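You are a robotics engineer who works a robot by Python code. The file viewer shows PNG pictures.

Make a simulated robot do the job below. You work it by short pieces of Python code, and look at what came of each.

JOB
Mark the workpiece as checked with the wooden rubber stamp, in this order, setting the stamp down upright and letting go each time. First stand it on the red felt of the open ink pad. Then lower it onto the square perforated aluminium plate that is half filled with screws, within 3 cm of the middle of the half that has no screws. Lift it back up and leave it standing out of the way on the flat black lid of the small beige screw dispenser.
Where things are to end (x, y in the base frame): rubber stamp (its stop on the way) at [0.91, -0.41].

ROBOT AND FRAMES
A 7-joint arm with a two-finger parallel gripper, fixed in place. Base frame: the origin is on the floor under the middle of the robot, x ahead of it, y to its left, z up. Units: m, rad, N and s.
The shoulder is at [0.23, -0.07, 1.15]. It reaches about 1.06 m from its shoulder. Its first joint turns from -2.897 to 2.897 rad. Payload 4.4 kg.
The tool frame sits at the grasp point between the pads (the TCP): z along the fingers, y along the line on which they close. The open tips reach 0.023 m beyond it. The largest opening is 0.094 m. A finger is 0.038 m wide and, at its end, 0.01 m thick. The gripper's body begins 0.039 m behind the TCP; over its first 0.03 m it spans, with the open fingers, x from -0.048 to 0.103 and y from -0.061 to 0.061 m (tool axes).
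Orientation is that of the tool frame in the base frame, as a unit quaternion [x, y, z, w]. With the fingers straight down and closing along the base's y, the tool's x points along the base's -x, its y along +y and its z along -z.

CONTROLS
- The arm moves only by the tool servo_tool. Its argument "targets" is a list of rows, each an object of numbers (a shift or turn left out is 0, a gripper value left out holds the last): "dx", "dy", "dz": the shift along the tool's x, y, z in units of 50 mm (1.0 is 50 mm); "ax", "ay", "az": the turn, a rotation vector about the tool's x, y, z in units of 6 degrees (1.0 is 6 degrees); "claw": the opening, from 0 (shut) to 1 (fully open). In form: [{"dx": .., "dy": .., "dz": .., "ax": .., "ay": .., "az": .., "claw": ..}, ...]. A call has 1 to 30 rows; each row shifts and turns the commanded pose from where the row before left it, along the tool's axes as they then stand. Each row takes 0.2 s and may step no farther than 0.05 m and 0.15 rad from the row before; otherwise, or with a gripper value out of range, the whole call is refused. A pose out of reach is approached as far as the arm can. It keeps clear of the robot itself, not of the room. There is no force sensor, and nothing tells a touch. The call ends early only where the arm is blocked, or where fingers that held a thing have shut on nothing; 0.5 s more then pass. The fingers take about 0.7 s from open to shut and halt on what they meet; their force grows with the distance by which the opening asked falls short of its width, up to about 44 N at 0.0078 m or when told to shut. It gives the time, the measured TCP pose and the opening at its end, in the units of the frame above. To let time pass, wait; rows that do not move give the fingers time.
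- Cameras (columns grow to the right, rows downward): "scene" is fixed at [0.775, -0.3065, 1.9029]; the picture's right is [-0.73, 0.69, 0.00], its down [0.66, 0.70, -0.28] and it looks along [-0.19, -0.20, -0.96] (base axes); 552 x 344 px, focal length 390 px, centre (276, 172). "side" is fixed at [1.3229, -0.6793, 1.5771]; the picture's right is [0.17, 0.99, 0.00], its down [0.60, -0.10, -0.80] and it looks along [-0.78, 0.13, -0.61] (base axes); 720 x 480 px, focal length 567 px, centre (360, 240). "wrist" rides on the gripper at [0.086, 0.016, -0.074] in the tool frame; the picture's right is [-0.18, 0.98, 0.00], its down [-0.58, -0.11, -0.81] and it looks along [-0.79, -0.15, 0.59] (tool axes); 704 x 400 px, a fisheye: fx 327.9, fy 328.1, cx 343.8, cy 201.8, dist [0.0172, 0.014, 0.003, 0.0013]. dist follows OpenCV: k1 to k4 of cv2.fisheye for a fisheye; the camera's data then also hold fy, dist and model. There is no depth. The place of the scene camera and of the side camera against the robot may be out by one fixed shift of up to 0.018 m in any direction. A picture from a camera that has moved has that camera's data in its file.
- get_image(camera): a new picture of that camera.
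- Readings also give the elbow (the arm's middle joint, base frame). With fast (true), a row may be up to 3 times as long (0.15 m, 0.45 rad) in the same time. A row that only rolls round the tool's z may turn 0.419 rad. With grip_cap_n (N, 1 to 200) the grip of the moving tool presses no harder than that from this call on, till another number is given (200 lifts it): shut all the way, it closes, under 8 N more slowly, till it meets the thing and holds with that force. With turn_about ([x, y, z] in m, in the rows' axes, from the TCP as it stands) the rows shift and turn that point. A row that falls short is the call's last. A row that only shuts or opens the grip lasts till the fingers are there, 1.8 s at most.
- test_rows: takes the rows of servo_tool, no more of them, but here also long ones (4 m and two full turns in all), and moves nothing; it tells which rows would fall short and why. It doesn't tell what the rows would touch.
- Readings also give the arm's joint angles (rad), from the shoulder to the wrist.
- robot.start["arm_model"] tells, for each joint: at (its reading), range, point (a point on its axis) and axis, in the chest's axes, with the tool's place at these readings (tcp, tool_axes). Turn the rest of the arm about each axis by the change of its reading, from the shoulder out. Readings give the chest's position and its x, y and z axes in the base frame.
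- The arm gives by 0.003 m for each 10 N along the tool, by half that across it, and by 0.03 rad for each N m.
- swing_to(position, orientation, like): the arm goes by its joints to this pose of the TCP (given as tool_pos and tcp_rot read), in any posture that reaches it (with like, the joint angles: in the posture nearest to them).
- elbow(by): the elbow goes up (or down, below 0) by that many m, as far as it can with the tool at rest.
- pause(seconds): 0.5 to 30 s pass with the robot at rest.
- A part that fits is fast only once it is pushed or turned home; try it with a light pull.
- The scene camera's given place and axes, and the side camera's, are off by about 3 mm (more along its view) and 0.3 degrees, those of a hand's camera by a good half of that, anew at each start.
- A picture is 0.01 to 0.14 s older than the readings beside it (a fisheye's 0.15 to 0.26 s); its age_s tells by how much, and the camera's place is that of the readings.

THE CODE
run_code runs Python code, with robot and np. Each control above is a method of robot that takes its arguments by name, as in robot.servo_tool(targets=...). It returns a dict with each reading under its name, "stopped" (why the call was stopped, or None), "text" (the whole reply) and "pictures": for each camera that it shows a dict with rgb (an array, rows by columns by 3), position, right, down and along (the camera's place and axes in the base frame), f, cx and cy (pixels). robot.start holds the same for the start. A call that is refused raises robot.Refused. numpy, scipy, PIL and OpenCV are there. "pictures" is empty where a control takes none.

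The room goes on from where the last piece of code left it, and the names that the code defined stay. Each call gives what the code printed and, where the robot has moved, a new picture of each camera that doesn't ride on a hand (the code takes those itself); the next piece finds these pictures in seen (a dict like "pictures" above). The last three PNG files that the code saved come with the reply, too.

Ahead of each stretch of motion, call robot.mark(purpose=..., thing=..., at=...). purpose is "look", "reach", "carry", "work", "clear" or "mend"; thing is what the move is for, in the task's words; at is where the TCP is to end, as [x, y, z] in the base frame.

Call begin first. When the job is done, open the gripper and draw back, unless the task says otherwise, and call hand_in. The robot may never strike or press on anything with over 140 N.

Request:
begin()

```text
The code runs in /workdir/runs/start0.
t: 0.0
tool_pos: [0.175, -0.5062, 1.1918]
tcp_rot: [0.0, 1.0, 0.001, 0.0]
gripper_width: 0.0939
joint angles: [1.691, 0.12, -0.01, 2.162, 0.002, 0.859, -1.702]
elbow: [0.2164, -0.1642, 1.6076]
chest position: [0.2312, -0.0001, 1.1497]
chest axes: [[1.0, 0.0, -0.0007], [0.0, 1.0, 0.0008], [0.0007, -0.0008, 1.0]]
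at 0 s; pictures: scene, side
```

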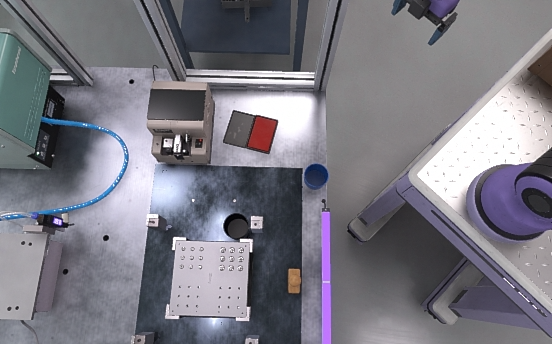

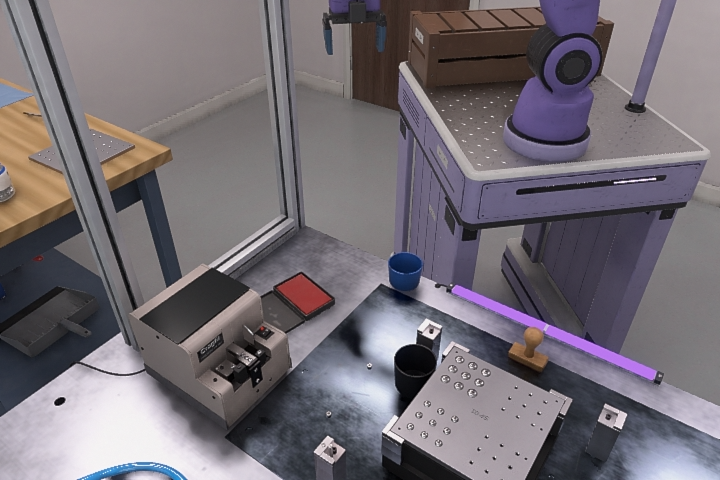

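```python
import cv2, json
from PIL import Image
s=robot.start
print(s.keys())
print(s['text'])
print(s['arm_model'])
for k,p in s['pictures'].items():
    print(k,{a:b for a,b in p.items() if a!='rgb'})
def crop(p,box,sc,name):
    im=Image.fromarray(p['rgb'] if isinstance(p,dict) else p).crop(box)
    im=im.resize((im.width*sc,im.height*sc),Image.BICUBIC); im.save(name)
P0=s['pictures']
crop(P0['scene'],(130,60,350,344),4,'a.png')
crop(P0['side'],(360,280,660,480),4,'b.png')
crop(P0['side'],(110,230,410,450),4,'c.png')
```

```text
dict_keys(['stopped', 'text', 't', 'tool_pos', 'tcp_rot', 'gripper_width', 'joint angles', 'elbow', 'chest position', 'chest axes', 'pictures', 'arm_model'])
t: 0.0
tool_pos: [0.175, -0.5062, 1.1918]
tcp_rot: [0.0, 1.0, 0.001, 0.0]
gripper_width: 0.0939
joint angles: [1.691, 0.12, -0.01, 2.162, 0.002, 0.859, -1.702]
elbow: [0.2164, -0.1642, 1.6076]
chest position: [0.2312, -0.0001, 1.1497]
chest axes: [[1.0, 0.0, -0.0007], [0.0, 1.0, 0.0008], [0.0007, -0.0008, 1.0]]
{'at': [1.69087, 0.12008, -0.01012, 2.16194, 0.00157, 0.85957, -1.70222], 'range': [[-2.86234, 2.86234], [-1.46608, 2.05949], [-2.56563, 2.56563], [0.03491, 2.56563], [-2.86234, 2.86234], [-2.00713, 2.00713], [-3.00197, 3.00197]], 'point': [[-0.0007, -0.0692, -0.1595], [-0.0009, -0.0691, 0.0005], [-0.003, -0.0856, 0.1394], [-0.0133, -0.1654, 0.4586], [-0.0299, -0.2919, 0.404], [-0.0576, -0.5033, 0.2205], [-0.0575, -0.5033, 0.1505]], 'axis': [[0.0007, -0.0008, -1.0], [0.9928, -0.1197, 0.0008], [-0.0151, -0.1182, 0.9929], [0.9915, -0.1298, -0.0004], [-0.0986, -0.7515, -0.6523], [0.9914, -0.1308, 0.0008], [0.0007, -0.0007, -1.0]], 'slides': [False, False, False, False, False, False, False], 'tcp': [-0.0575, -0.5034, 0.0435], 'tool_axes': [[-1.0, -0.0002, -0.0007], [-0.0002, 1.0, -0.0007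], [0.0007, -0.0007, -1.0]]}
scene {'position': array([ 0.775 , -0.3065,  1.9029]), 'right': array([-0.7272,  0.6864,  0.    ]), 'down': array([ 0.6586,  0.6978, -0.2816]), 'along': array([-0.1933, -0.2048, -0.9595]), 'f': 389.9, 'cx': 276.0, 'cy': 172.0, 'age_s': 0.075}
wrist {'position': array([ 0.0879, -0.489 ,  1.267 ]), 'right': array([0.1821, 0.9832, 0.001 ]), 'down': array([ 0.5824, -0.1088,  0.8056]), 'along': array([ 0.7922, -0.1462, -0.5924]), 'f': 327.9, 'cx': 343.8, 'cy': 201.8, 'fy': 328.1, 'dist': array([0.0172, 0.014 , 0.003 , 0.0013]), 'model': 'fisheye', 'age_s': 0.235}
side {'position': array([ 1.3229, -0.6793,  1.5771]), 'right': array([0.1662, 0.9861, 0.    ]), 'down': array([ 0.5977, -0.1008, -0.7953]), 'along': array([-0.7843,  0.1322, -0.6062]), 'f': 567.1, 'cx': 360.0, 'cy': 240.0, 'age_s': 0.096}
at 0 s; pictures: a.png, b.png, c.png
```

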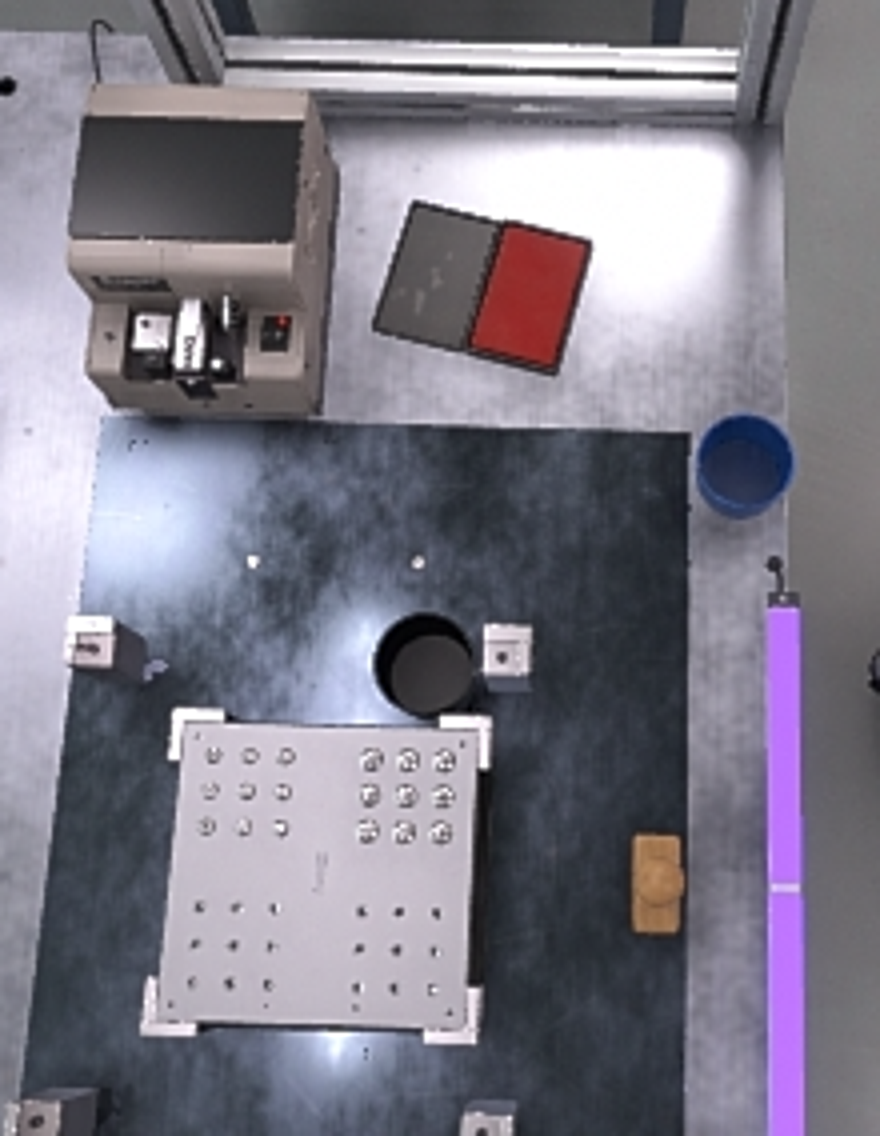

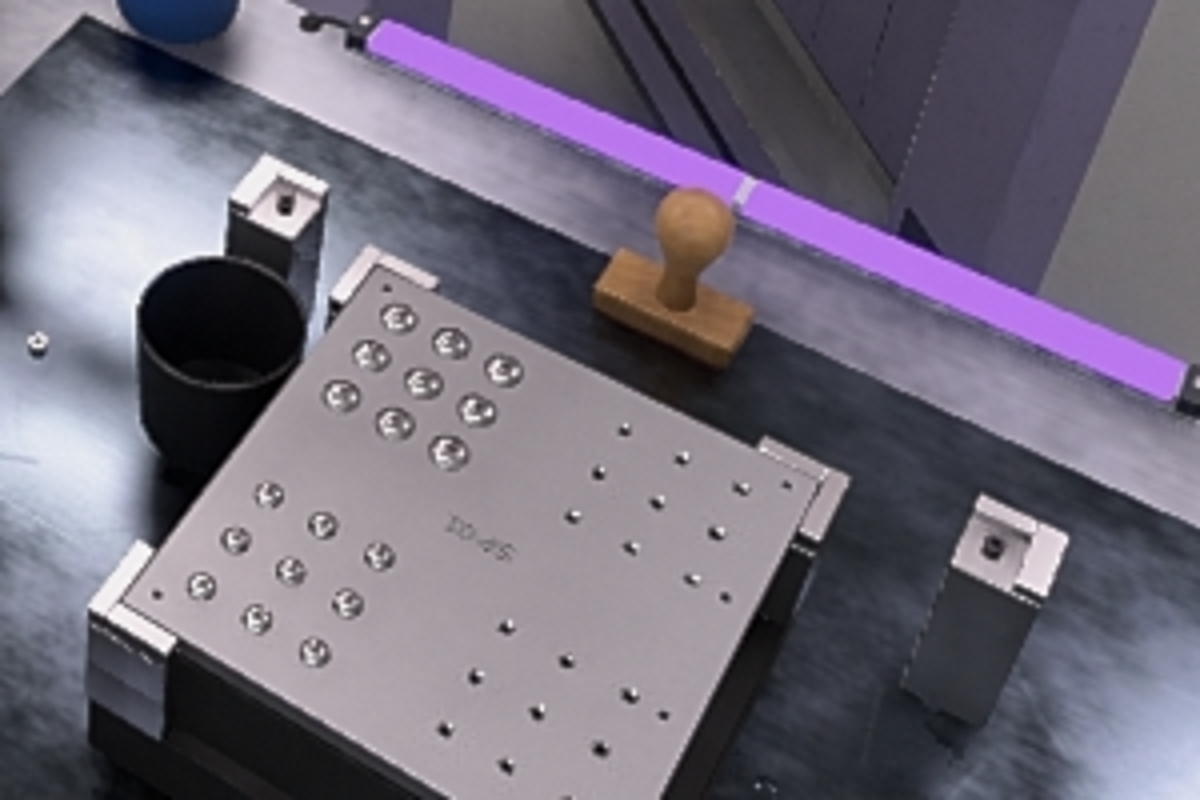

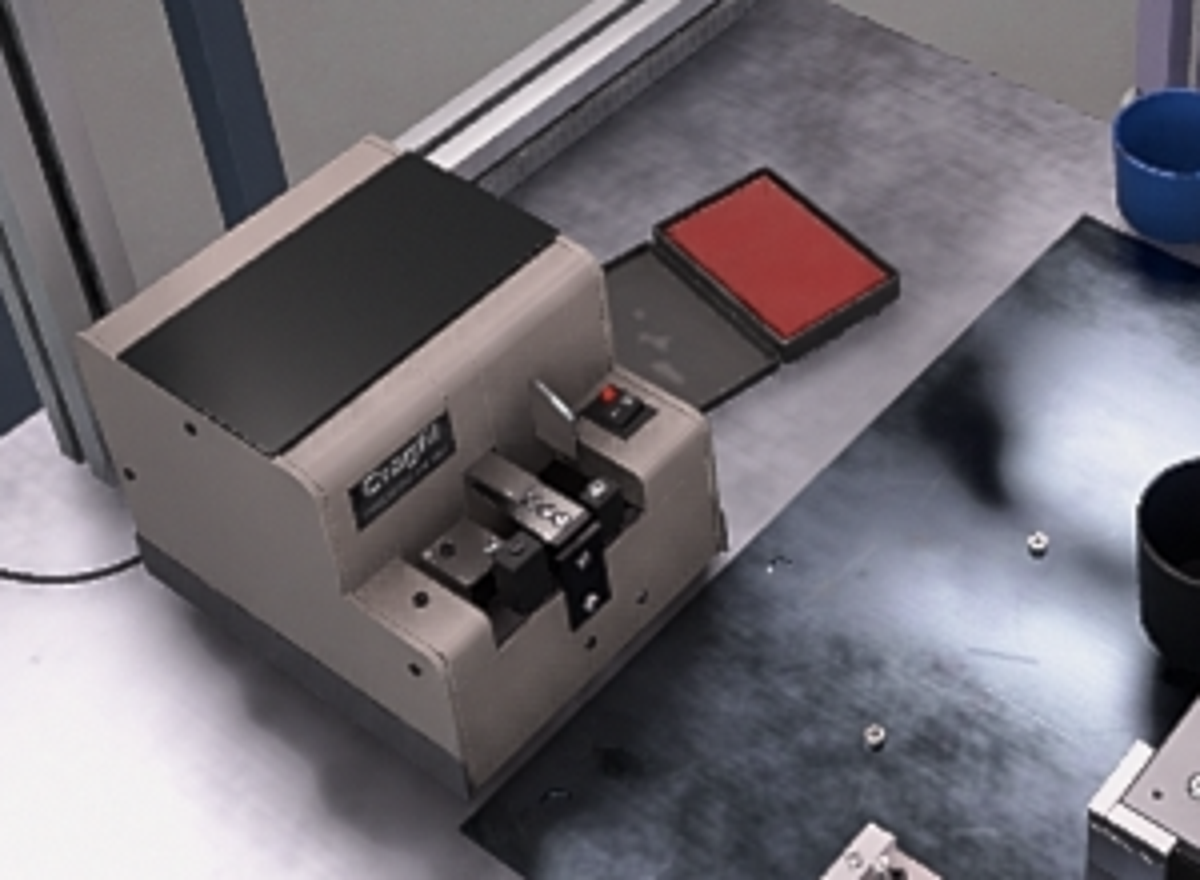

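```python
def ray(p,uv):
    u,v=uv
    if p.get('model')=='fisheye':
        K=np.array([[p['f'],0,p['cx']],[0,p['fy'],p['cy']],[0,0,1]])
        x,y=cv2.fisheye.undistortPoints(np.array([[[u,v]]],float),K,np.array(p['dist'],float))[0,0]
    else:
        x=(u-p['cx'])/p['f'];y=(v-p['cy'])/p['f']
    d=x*p['right']+y*p['down']+p['along']
    return np.array(p['position']),d/np.linalg.norm(d)
def tri(*obs):
    A=np.zeros((3,3));b=np.zeros(3);rs=[ray(*o) for o in obs]
    for o,d in rs:
        M=np.eye(3)-np.outer(d,d);A+=M;b+=M@o
    X=np.linalg.solve(A,b)
    return X,[np.linalg.norm(np.cross(X-o,d)) for o,d in rs]
def onz(p,uv,z):
    o,d=ray(p,uv);return o+d*(z-o[2])/d[2]
def proj(p,X):
    X=np.atleast_2d(X)-p['position']
    c=np.stack([X@p['right'],X@p['down'],X@p['along']],1)
    if p.get('model')=='fisheye':
        r=np.hypot(c[:,0],c[:,1]);th=np.arctan2(r,c[:,2]);k=p['dist']
        td=th*(1+k[0]*th**2+k[1]*th**4+k[2]*th**6+k[3]*th**8)
        return np.stack([p['cx']+p['f']*td*c[:,0]/r,p['cy']+p['fy']*td*c[:,1]/r],1)
    return np.stack([p['cx']+p['f']*c[:,0]/c[:,2],p['cy']+p['f']*c[:,1]/c[:,2]],1)
np.set_printoptions(precision=4,suppress=True)
A=lambda u,v:(P0['scene'],(130+u/4,60+v/4))
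B=lambda u,v:(P0['side'],(360+u/4,280+v/4))
C=lambda u,v:(P0['side'],(110+u/4,230+v/4))
pts={'knob':(A(660,882),B(694,224)),
'st1':(A(636,835),B(594,289)),'st2':(A(681,836),B(621,249)),'st3':(A(680,933),B(754,308)),'st4':(A(632,932),B(728,351)),
'pl_h1':(A(462,744),B(386,288)),'pl_h2':(A(197,736),B(157,594)),'pl_h3':(A(449,1012),B(786,485)),
'h':(A(436,913),B(625,429)),'h2':(A(433,989),B(741,488)),'h3':(A(361,911),B(573,516)),'h4':(A(358,988),B(693,579)),'h5':(A(273,908),B(506,627)),'h6':(A(199,907),B(445,729)),'h7':(A(268,985),B(630,695)),
'red1':(A(508,225),C(665,230)),'red2':(A(588,243),C(765,177)),'red3':(A(553,368),C(888,276)),'red4':(A(472,347),C(786,339)),
'lid1':(A(84,116),C(118,356)),'lid2':(A(304,121),C(410,151)),'lid3':(A(294,242),C(560,234)),'lid4':(A(70,238),C(273,456)),
'mat1':(A(691,433),C(1085,214)),'mat2':(A(103,417),C(460,827)),'scr1':(A(418,562),C(1037,543)),'scr2':(A(253,562),C(875,736)),
}
X={}
for k,o in pts.items():
    X[k],e=tri(*o);print(k,X[k],np.round(e,4))
Image.fromarray(P0['wrist']['rgb']).resize((1408,800),Image.BICUBIC).save('w.png')
crop(P0['scene'],(275,260,315,300),20,'a.png')
crop(P0['side'],(500,320,560,380),14,'b.png')
```

```text
knob [ 0.7291 -0.2856  0.8801] [0.0019 0.0019]
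st1 [ 0.7178 -0.3171  0.8335] [0.0018 0.0018]
st2 [ 0.6963 -0.296   0.8316] [0.0017 0.0017]
st3 [ 0.7395 -0.2531  0.8334] [0.0027 0.0027]
st4 [ 0.762  -0.2753  0.8364] [0.0027 0.0027]
pl_h1 [ 0.763  -0.4319  0.9061] [0.0015 0.0015]
pl_h2 [ 0.8816 -0.5499  0.907 ] [0.0011 0.0011]
pl_h3 [ 0.8752 -0.3191  0.9064] [0.0017 0.0017]
h [ 0.843  -0.3668  0.9073] [0.0015 0.0015]
h2 [ 0.8736 -0.3354  0.9062] [0.0016 0.0016]
h3 [ 0.8756 -0.3991  0.9074] [0.0014 0.0014]
h4 [ 0.9061 -0.3671  0.9061] [0.0018 0.0018]
h5 [ 0.9137 -0.4374  0.9072] [0.0013 0.0013]
h6 [ 0.9461 -0.4692  0.9072] [0.0016 0.0016]
h7 [ 0.9445 -0.4056  0.9069] [0.0017 0.0017]
red1 [ 0.48   -0.7026  0.8289] [0.0012 0.0012]
red2 [ 0.446  -0.6511  0.827 ] [0.0009 0.0009]
red3 [ 0.5322 -0.5978  0.8294] [0.0027 0.0027]
red4 [ 0.5642 -0.6503  0.8277] [0.002 0.002]
lid1 [ 0.6702 -0.9049  0.9654] [0.0007 0.0007]
lid2 [ 0.5655 -0.8014  0.9646] [0.0006 0.0006]
lid3 [ 0.6268 -0.7401  0.9633] [0.001 0.001]
lid4 [ 0.7315 -0.8425  0.9649] [0.0015 0.0015]
mat1 [ 0.4913 -0.4944  0.8183] [0.0017 0.0017]
mat2 [ 0.7949 -0.7961  0.8205] [0.0012 0.0012]
scr1 [ 0.6999 -0.5572  0.8249] [0.0013 0.0013]
scr2 [ 0.7846 -0.6368  0.8258] [0.0012 0.0012]
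at 0 s; pictures: w.png, a.png, b.png
```

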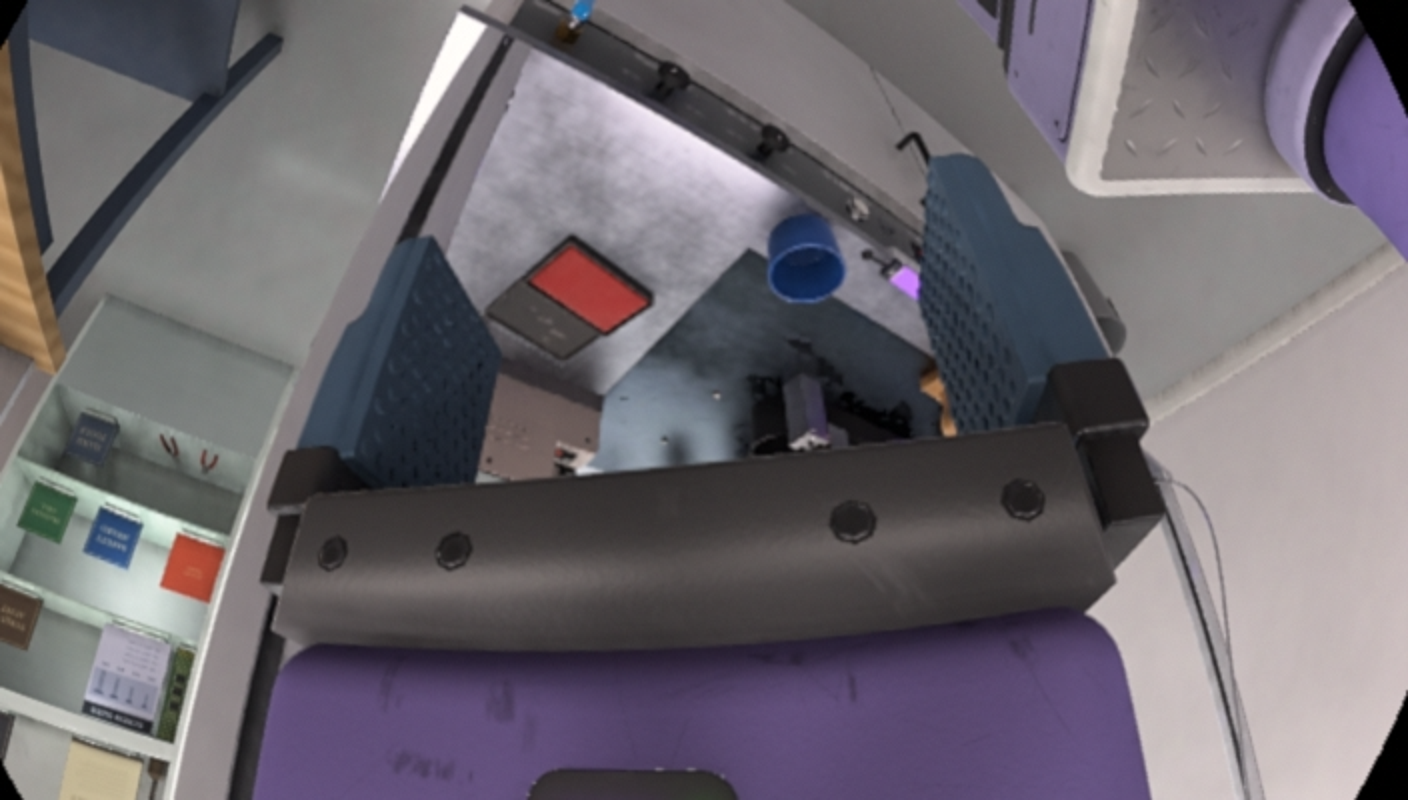

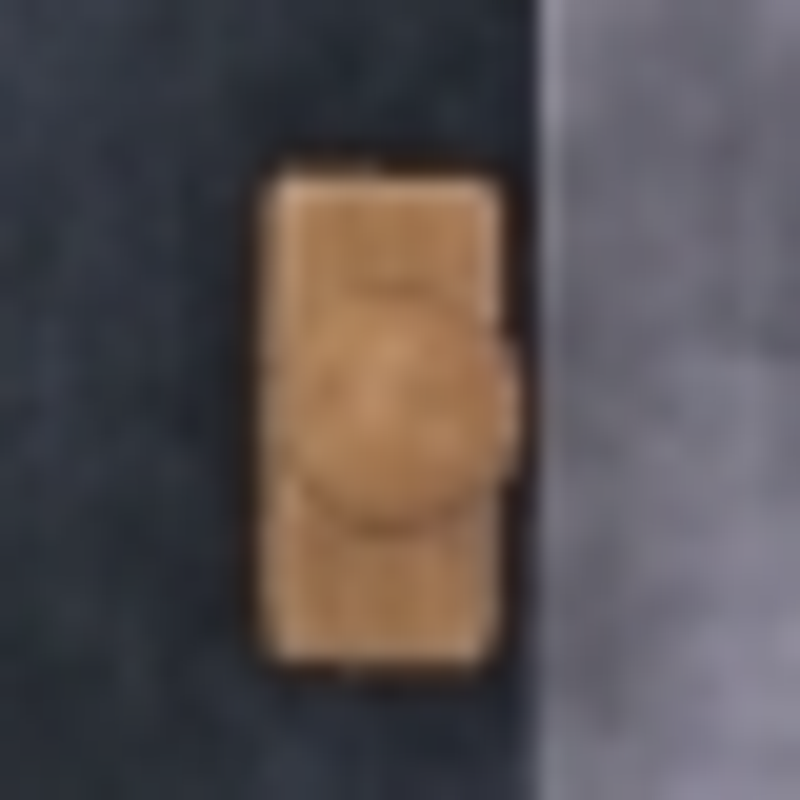

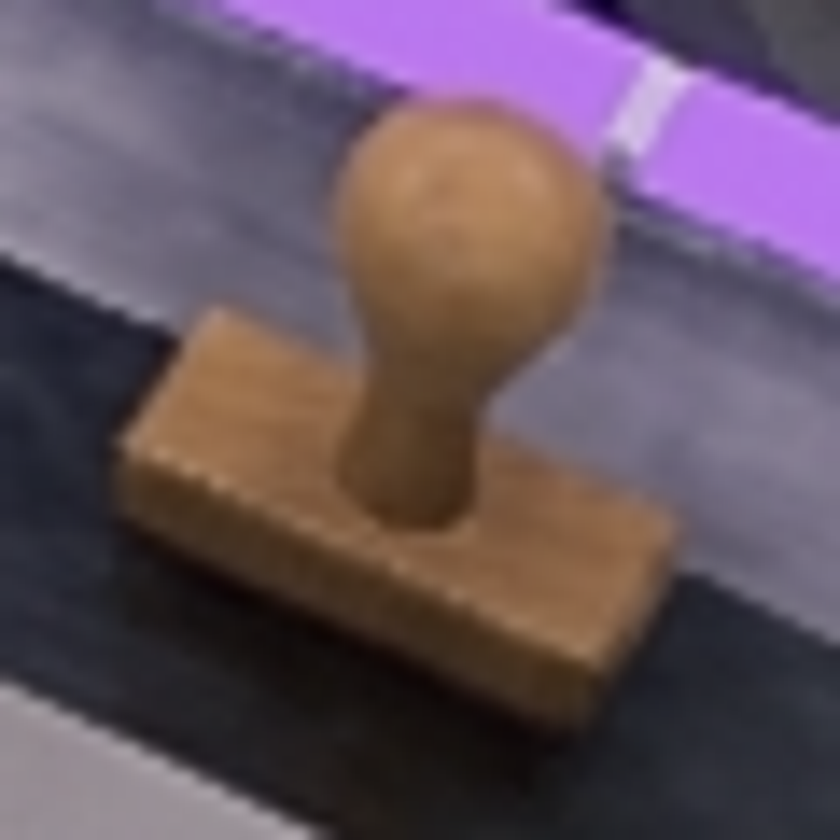

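```python
crop(P0['scene'],(380,0,470,60),12,'a.png')
crop(P0['side'],(310,0,400,70),12,'b.png')
im1=Image.fromarray(P0['scene']['rgb']).crop((0,0,360,130)).resize((1440,520),Image.BICUBIC)
im2=Image.fromarray(P0['side']['rgb']).crop((0,0,360,380)).resize((1080,1140),Image.BICUBIC)
im=Image.new('RGB',(1440,1660));im.paste(im1,(0,0));im.paste(im2,(0,520));im.save('c.png')
from scipy.spatial.transform import Rotation as Rot
R0=Rot.from_quat(s['tcp_rot']).as_matrix();p0=np.array(s['tool_pos'])
for sy in(-1,1):
    q=p0+R0@np.array([0,sy*0.047,0.023])
    print(q,(proj(P0['scene'],q)-[380,0])*12,(proj(P0['side'],q)-[310,0])*12, proj(P0['wrist'],q)*2)
for k in ['red1','red2','red3','red4','mat1','scr1','scr2']:
    print(k,proj(P0['wrist'],X[k])*2)
```

```text
[ 0.175  -0.5532  1.1687] [[186.4251 127.239 ]] [[212.0488 694.354 ]] [[470.0121 304.7627]]
[ 0.175  -0.4592  1.1689] [[573.68   443.1613]] [[752.1088 661.5662]] [[914.9285 244.4777]]
red1 [[539.6994 295.7483]]
red2 [[580.9572 258.9609]]
red3 [[660.0293 318.4167]]
red4 [[616.3323 345.489 ]]
mat1 [[761.9797 265.171 ]]
scr1 [[725.6536 410.2839]]
scr2 [[672.8041 455.659 ]]
at 0 s; pictures: a.png, b.png, c.png
```

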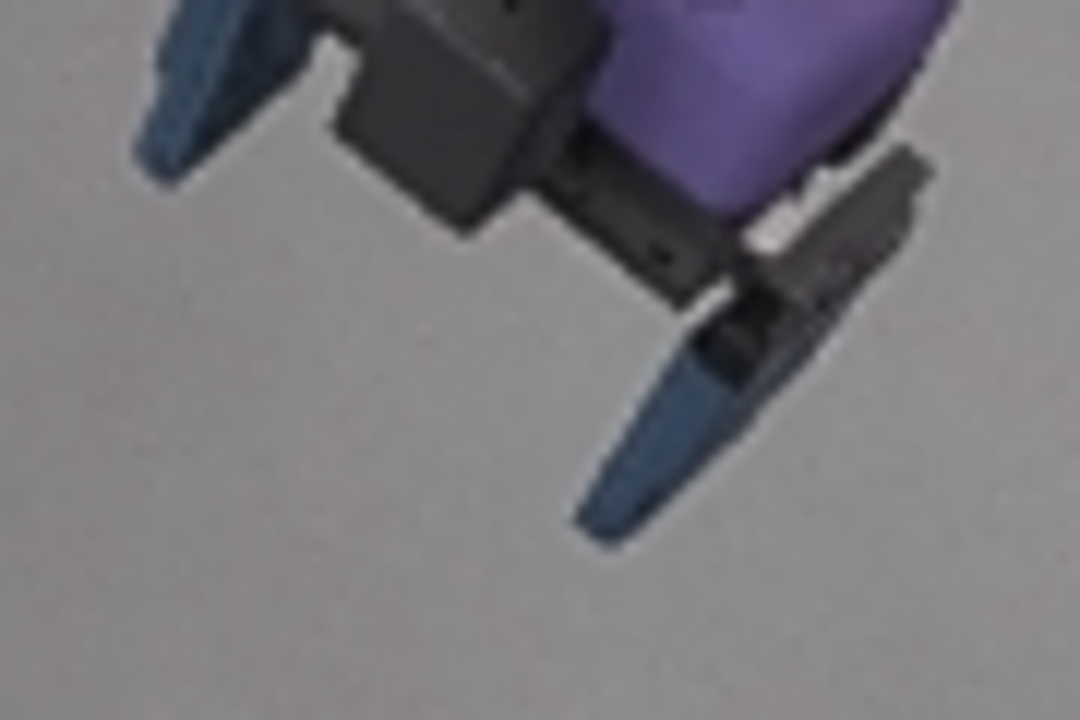

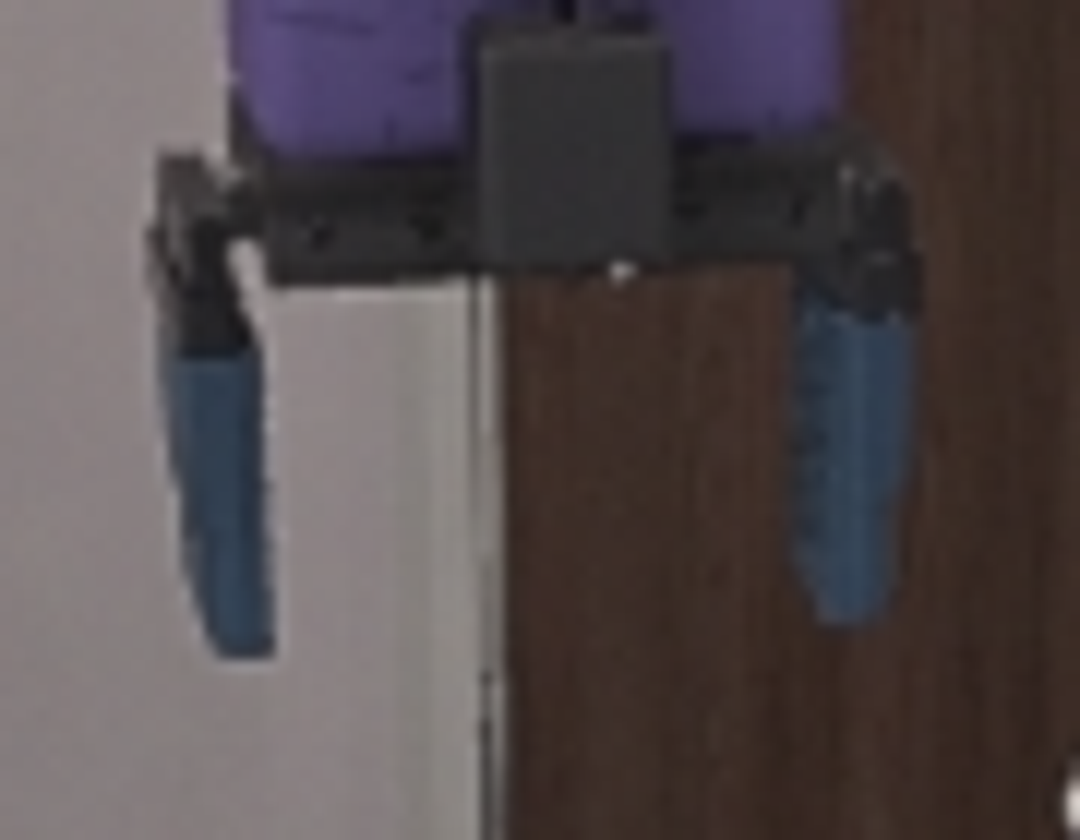

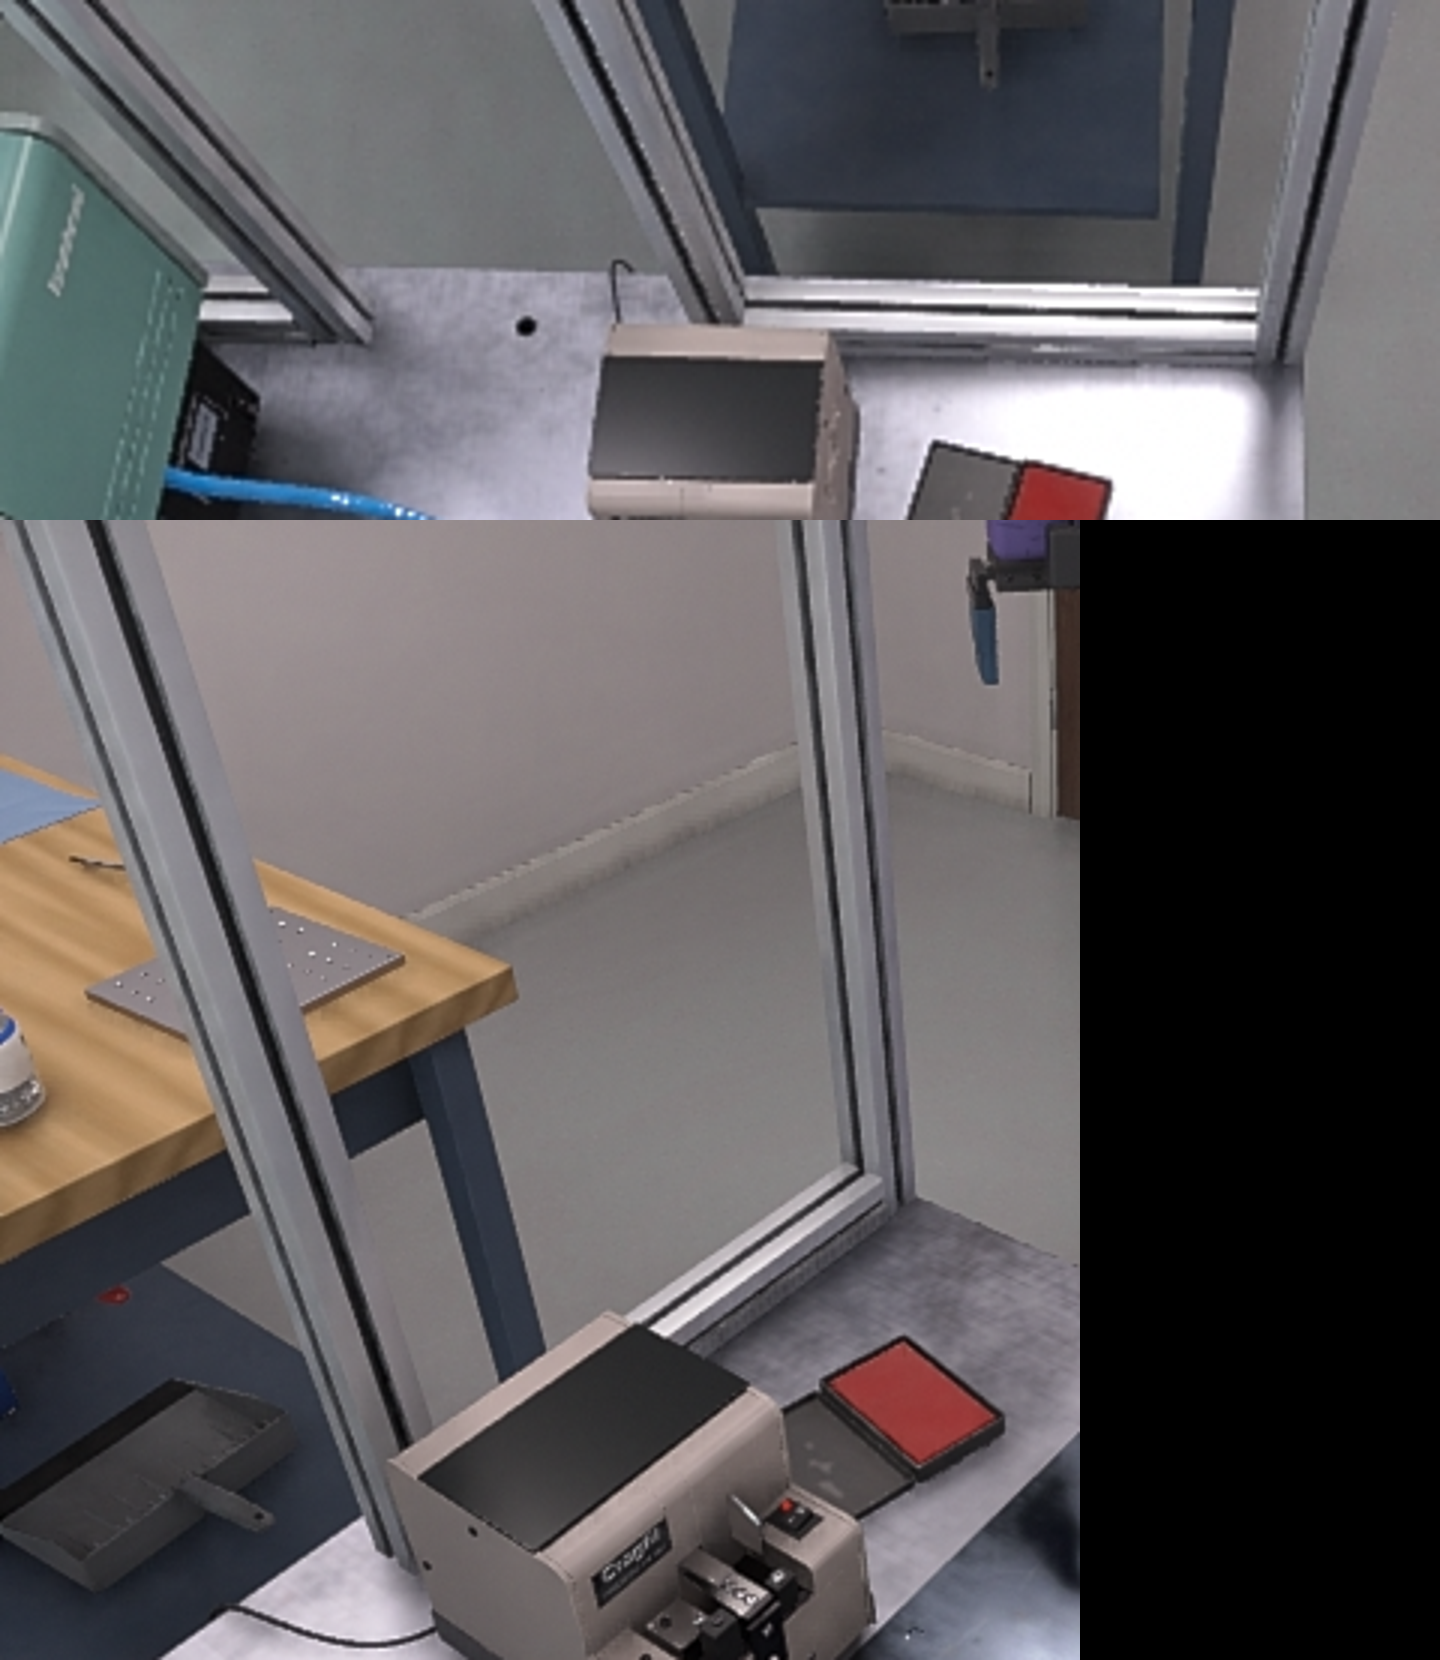

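```python
a=lambda u,v:(P0['scene'],(380+u/12,v/12)); b=lambda u,v:(P0['side'],(310+u/12,v/12))
t1,e1=tri(a(152,170),b(245,657)); t2,e2=tri(a(594,536),b(848,623))
print(t1,e1,t2,e2,(t1+t2)/2-(p0+[0,0,-0.023]))
W0=lambda u,v:(P0['wrist'],(u/2-.5,v/2-.5))
for k,uv in {'red1':(530,278),'red2':(571,241),'red3':(649,299),'red4':(605,331),'mat1':(750,249),'scr1':(717,396),'scr2':(665,440)}.items():
    o,d=ray(*W0(*uv)); v=X[k]-o; print(k,v-(v@d)*d,d)
sc=lambda u,v:(P0['scene'],(u/4,v/4)); sd=lambda u,v:(P0['side'],(u/3,(v-520)/3))
print('post1',tri(sc(1301,366),sd(916,1198)))
print('rail',tri(sc(1256,340),sd(881,1181)),tri(sc(1259,290),sd(843,1163)))
for uv in [(744,279),(745,325)]: print(onz(*sc(*uv),0.855))
print(onz(*sd(378,1550),0.815),onz(*sd(412,1572),0.815))
print('cup',tri(A(745,465),(P0['side'],(405.5,262.5))))
print('bcup',tri(A(425,664),B(222,322)))
print('light',tri(A(785,888),B(745,192)))
print('post',tri(A(502,657),B(286,204)))
```

```text
[ 0.1958 -0.5485  1.1812] [np.float64(0.0013672760173774282), np.float64(0.0013672760173776134)] [ 0.1946 -0.4441  1.1801] [np.float64(0.002465893156460793), np.float64(0.00246589315646063)] [0.0202 0.0099 0.0119]
red1 [0.0163 0.0066 0.0104] [ 0.6011 -0.3523 -0.7173]
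red2 [0.0158 0.0065 0.0096] [ 0.5805 -0.286  -0.7624]
red3 [0.0164 0.0087 0.0133] [ 0.6764 -0.1857 -0.7127]
red4 [0.0139 0.01   0.0105] [ 0.6928 -0.2566 -0.6739]
mat1 [0.0132 0.0097 0.0109] [ 0.6471 -0.025  -0.762 ]
scr1 [0.0121 0.0091 0.0144] [ 0.7917 -0.1021 -0.6023]
scr2 [0.0138 0.0089 0.0175] [ 0.8154 -0.1871 -0.5478]
post1 (array([ 0.265 , -0.6256,  0.8141]), [np.float64(0.0025482248840075885), np.float64(0.0025482248840075026)])
rail (array([ 0.2925, -0.6522,  0.8527]), [np.float64(0.001898555261132231), np.float64(0.0018985552611325194)]) (array([ 0.261 , -0.6797,  0.8512]), [np.float64(0.0004210961192000959), np.float64(0.0004210961192001464)])
[ 0.5405 -0.9528  0.855 ]
[ 0.5649 -0.9222  0.855 ]
[ 0.568  -0.9766  0.815 ] [ 0.5893 -0.9542  0.815 ]
cup (array([ 0.492 , -0.4455,  0.8659]), [np.float64(0.0032696716333560213), np.float64(0.0032696716333560113)])
bcup (array([ 0.7455, -0.4909,  0.8776]), [np.float64(0.0016638957463416704), np.float64(0.0016638957463415572)])
light (array([ 0.669 , -0.2248,  0.8269]), [np.float64(0.0020101924392649686), np.float64(0.00201019243926494)])
post (array([ 0.7071, -0.4561,  0.899 ]), [np.float64(0.0013925126957424776), np.float64(0.001392512695742322)])
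at 0 s; pictures: none, as the robot has not moved
```

```python
SH=np.array([0.014,0.008,0.010])
def Rdown(yaw):  # yaw = heading of the closing axis, degrees
    a=np.radians(yaw);y=np.array([np.cos(a),np.sin(a),0]);z=np.array([0,0,-1.]);return np.stack([np.cross(y,z),y,z],1)
cmd={'p':p0.copy(),'R':R0.copy(),'c':1.0}
def plan(way,R1=None,claw=None,vmax=0.045,acc=0.018,blend=0.05,endv=None):
    pts=[cmd['p']]+[np.array(w,float) for w in way]
    path=[pts[0]]
    for i in range(1,len(pts)-1):
        a,b,c=pts[i-1:i+2];la,lc=np.linalg.norm(a-b),np.linalg.norm(c-b)
        pa=b+(a-b)/la*min(blend,la*.5);pc=b+(c-b)/lc*min(blend,lc*.5)
        for t in np.linspace(0,1,15):path.append((1-t)**2*pa+2*t*(1-t)*b+t*t*pc)
    path.append(pts[-1]);path=np.array(path)
    L=np.r_[0,np.cumsum(np.linalg.norm(np.diff(path,axis=0),axis=1))]
    sg=np.linspace(0,L[-1],2001);sm=(sg[1:]+sg[:-1])/2
    v=np.minimum(vmax,np.minimum(np.sqrt(2*acc*sm),np.sqrt(2*(endv or acc)*(L[-1]-sm))))
    T=np.r_[0,np.cumsum(np.diff(sg)/v)];n=max(1,int(np.ceil(T[-1])))
    ss=np.interp(np.linspace(0,T[-1],n+1),T,sg)[1:]
    R1=cmd['R'] if R1 is None else R1;rv=Rot.from_matrix(cmd['R'].T@R1).as_rotvec()
    rows=[];p,R=cmd['p'],cmd['R']
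    for s_ in ss:
        f=s_/L[-1];g=f*f*(3-2*f)
        q=np.array([np.interp(s_,L,path[:,k]) for k in range(3)]);Q=cmd['R']@Rot.from_rotvec(rv*g).as_matrix()
        d=R.T@(q-p)/0.05;w=np.degrees(Rot.from_matrix(R.T@Q).as_rotvec())/6
        row=dict(zip(['dx','dy','dz','ax','ay','az'],map(float,np.r_[d,w])))
        if claw is not None:row['claw']=float(cmd['c']+(claw-cmd['c'])*g)
        rows.append(row);p,R=q,Q
    return rows,dict(p=p,R=R,c=cmd['c'] if claw is None else claw)
def go(*a,**k):
    global last
    rows,new=plan(*a,**k)
    last=robot.servo_tool(targets=rows);cmd.update(new)
    print(len(rows),'rows; stopped:',last['stopped']);print(last['text'])
    print('err',np.array(last['tool_pos'])-cmd['p'],np.degrees(Rot.from_matrix(cmd['R'].T@Rot.from_quat(last['tcp_rot']).as_matrix()).as_rotvec()))
    return last
def wrist(name='w.png'):
    p=robot.get_image(camera='wrist')['pictures']['wrist']
    Image.fromarray(p['rgb']).resize((1408,800),Image.BICUBIC).save(name);return p
knob=X['knob']-SH
hov=knob+np.array([-0.014,0.010,0.068])
way=[hov+[-0.06,-0.01,0.06],hov]
rows,_=plan(way,Rdown(45),0.75)
t=robot.test_rows(targets=rows);print(t['text'],len(rows))
```

```text
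every row is in reach 17
at 0 s; pictures: scene, side
```

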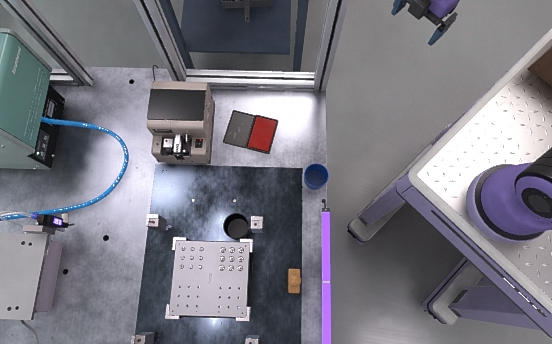

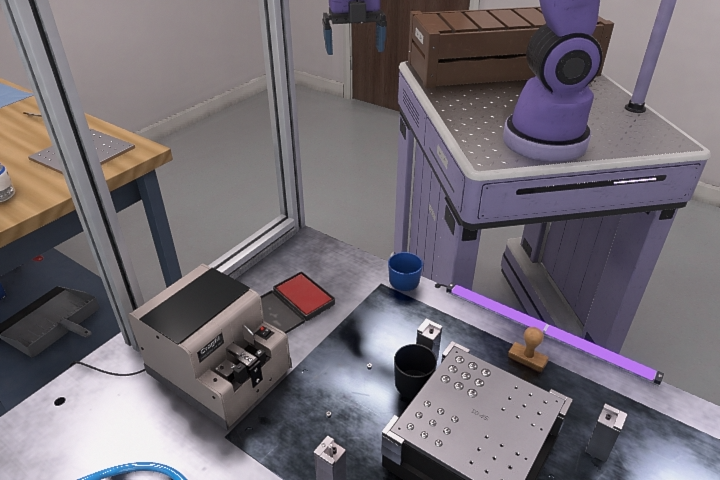

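```python
pad=np.mean([X['red%d'%i] for i in(1,2,3,4)],0)-SH
lid=np.mean([X['lid%d'%i] for i in(1,2,3,4)],0)-SH
half=(X['h2']+X['h6'])/2-SH
print(pad,lid,half)
R=Rdown(45);p=hov;extra=[]
for q in [knob,knob+[0,0,.13],pad+[0,0,.18],pad+[0,0,.06],pad+[0,0,.2],half+[0,0,.12],half+[0,0,.06],half+[0,0,.2],lid+[0,0,.15],lid+[0,0,.06]]:
    d=R.T@(q-p)/.05;extra.append(dict(dx=float(d[0]),dy=float(d[1]),dz=float(d[2])));p=q
t=robot.test_rows(targets=rows+extra);print(t['text'])
if t['text'].startswith('every row'):
    robot.mark(purpose='reach',thing='wooden rubber stamp',at=[float(v) for v in hov])
    go(way,Rdown(45),0.75)
    W1=wrist()
    print(proj(W1,knob)*2)
```

```text
[ 0.4916 -0.6585  0.8183] [ 0.6345 -0.8302  0.9545] [ 0.8959 -0.4103  0.8967]
every row is in reach
17 rows; stopped: None
t: 4.6
tool_pos: [0.6999, -0.2827, 0.9383]
tcp_rot: [0.383, 0.924, -0.001, 0.0]
gripper_width: 0.0696
joint angles: [0.456, 0.677, 0.037, 2.093, -0.066, 0.372, 0.422]
elbow: [0.5223, -0.2137, 1.4876]
joints allow a turn about the tool's z of: [3.665, -4.363]
chest position: [0.2317, -0.0005, 1.1496]
chest axes: [[1.0, 0.0, -0.0013], [0.0, 1.0, 0.0006], [0.0013, -0.0006, 1.0]]
err [-0.0012  0.0009  0.0002] [ 0.1058 -0.0438  0.0282]
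[[716.8847 205.9434]]
at 5 s; pictures: scene, side, w.png
```

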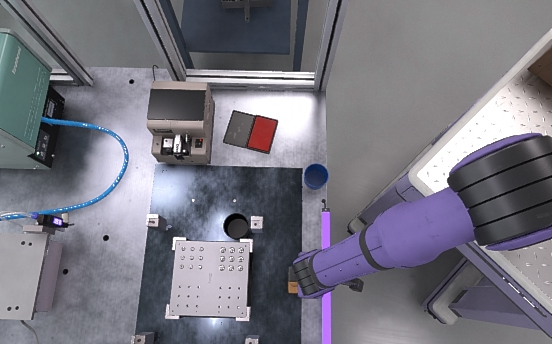

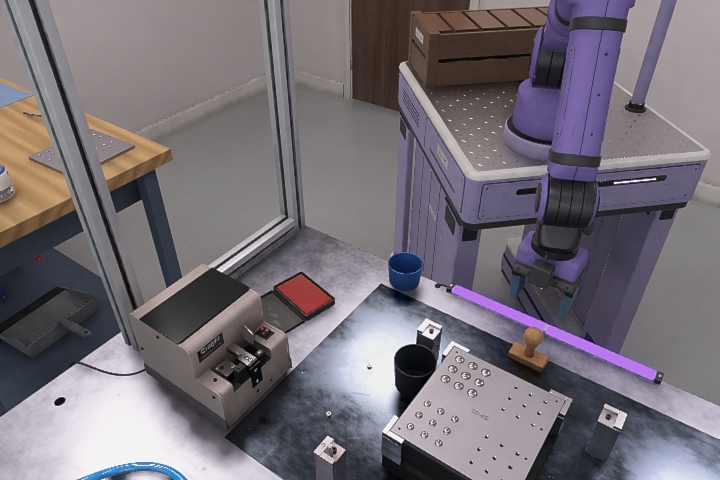

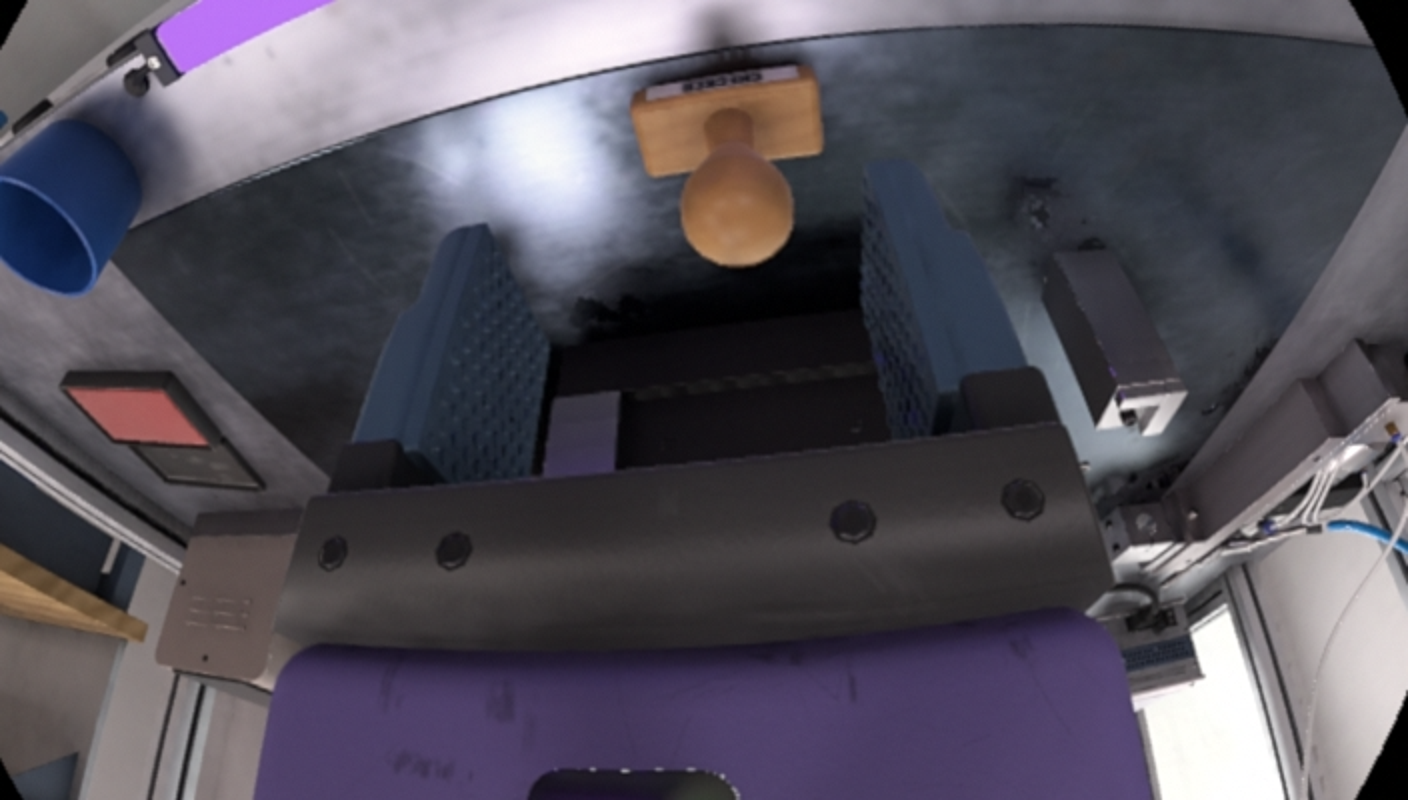

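```python
S1=seen; L1=last
crop(W1,(300,20,430,145),8,'a.png')
crop(W1,(10,100,170,260),7,'b.png')
crop(S1['side'],(490,240,600,380),8,'c.png')
print({k:v for k,v in W1.items() if k!='rgb'})
```

```text
{'position': array([ 0.649 , -0.2099,  1.0136]), 'right': array([ 0.8266,  0.5628, -0.0019]), 'down': array([ 0.3335, -0.4873,  0.807 ]), 'along': array([ 0.4533, -0.6677, -0.5905]), 'f': 327.9, 'cx': 343.8, 'cy': 201.8, 'fy': 328.1, 'dist': array([0.0172, 0.014 , 0.003 , 0.0013]), 'model': 'fisheye', 'age_s': 0.255}
at 5 s; pictures: a.png, b.png, c.png
```

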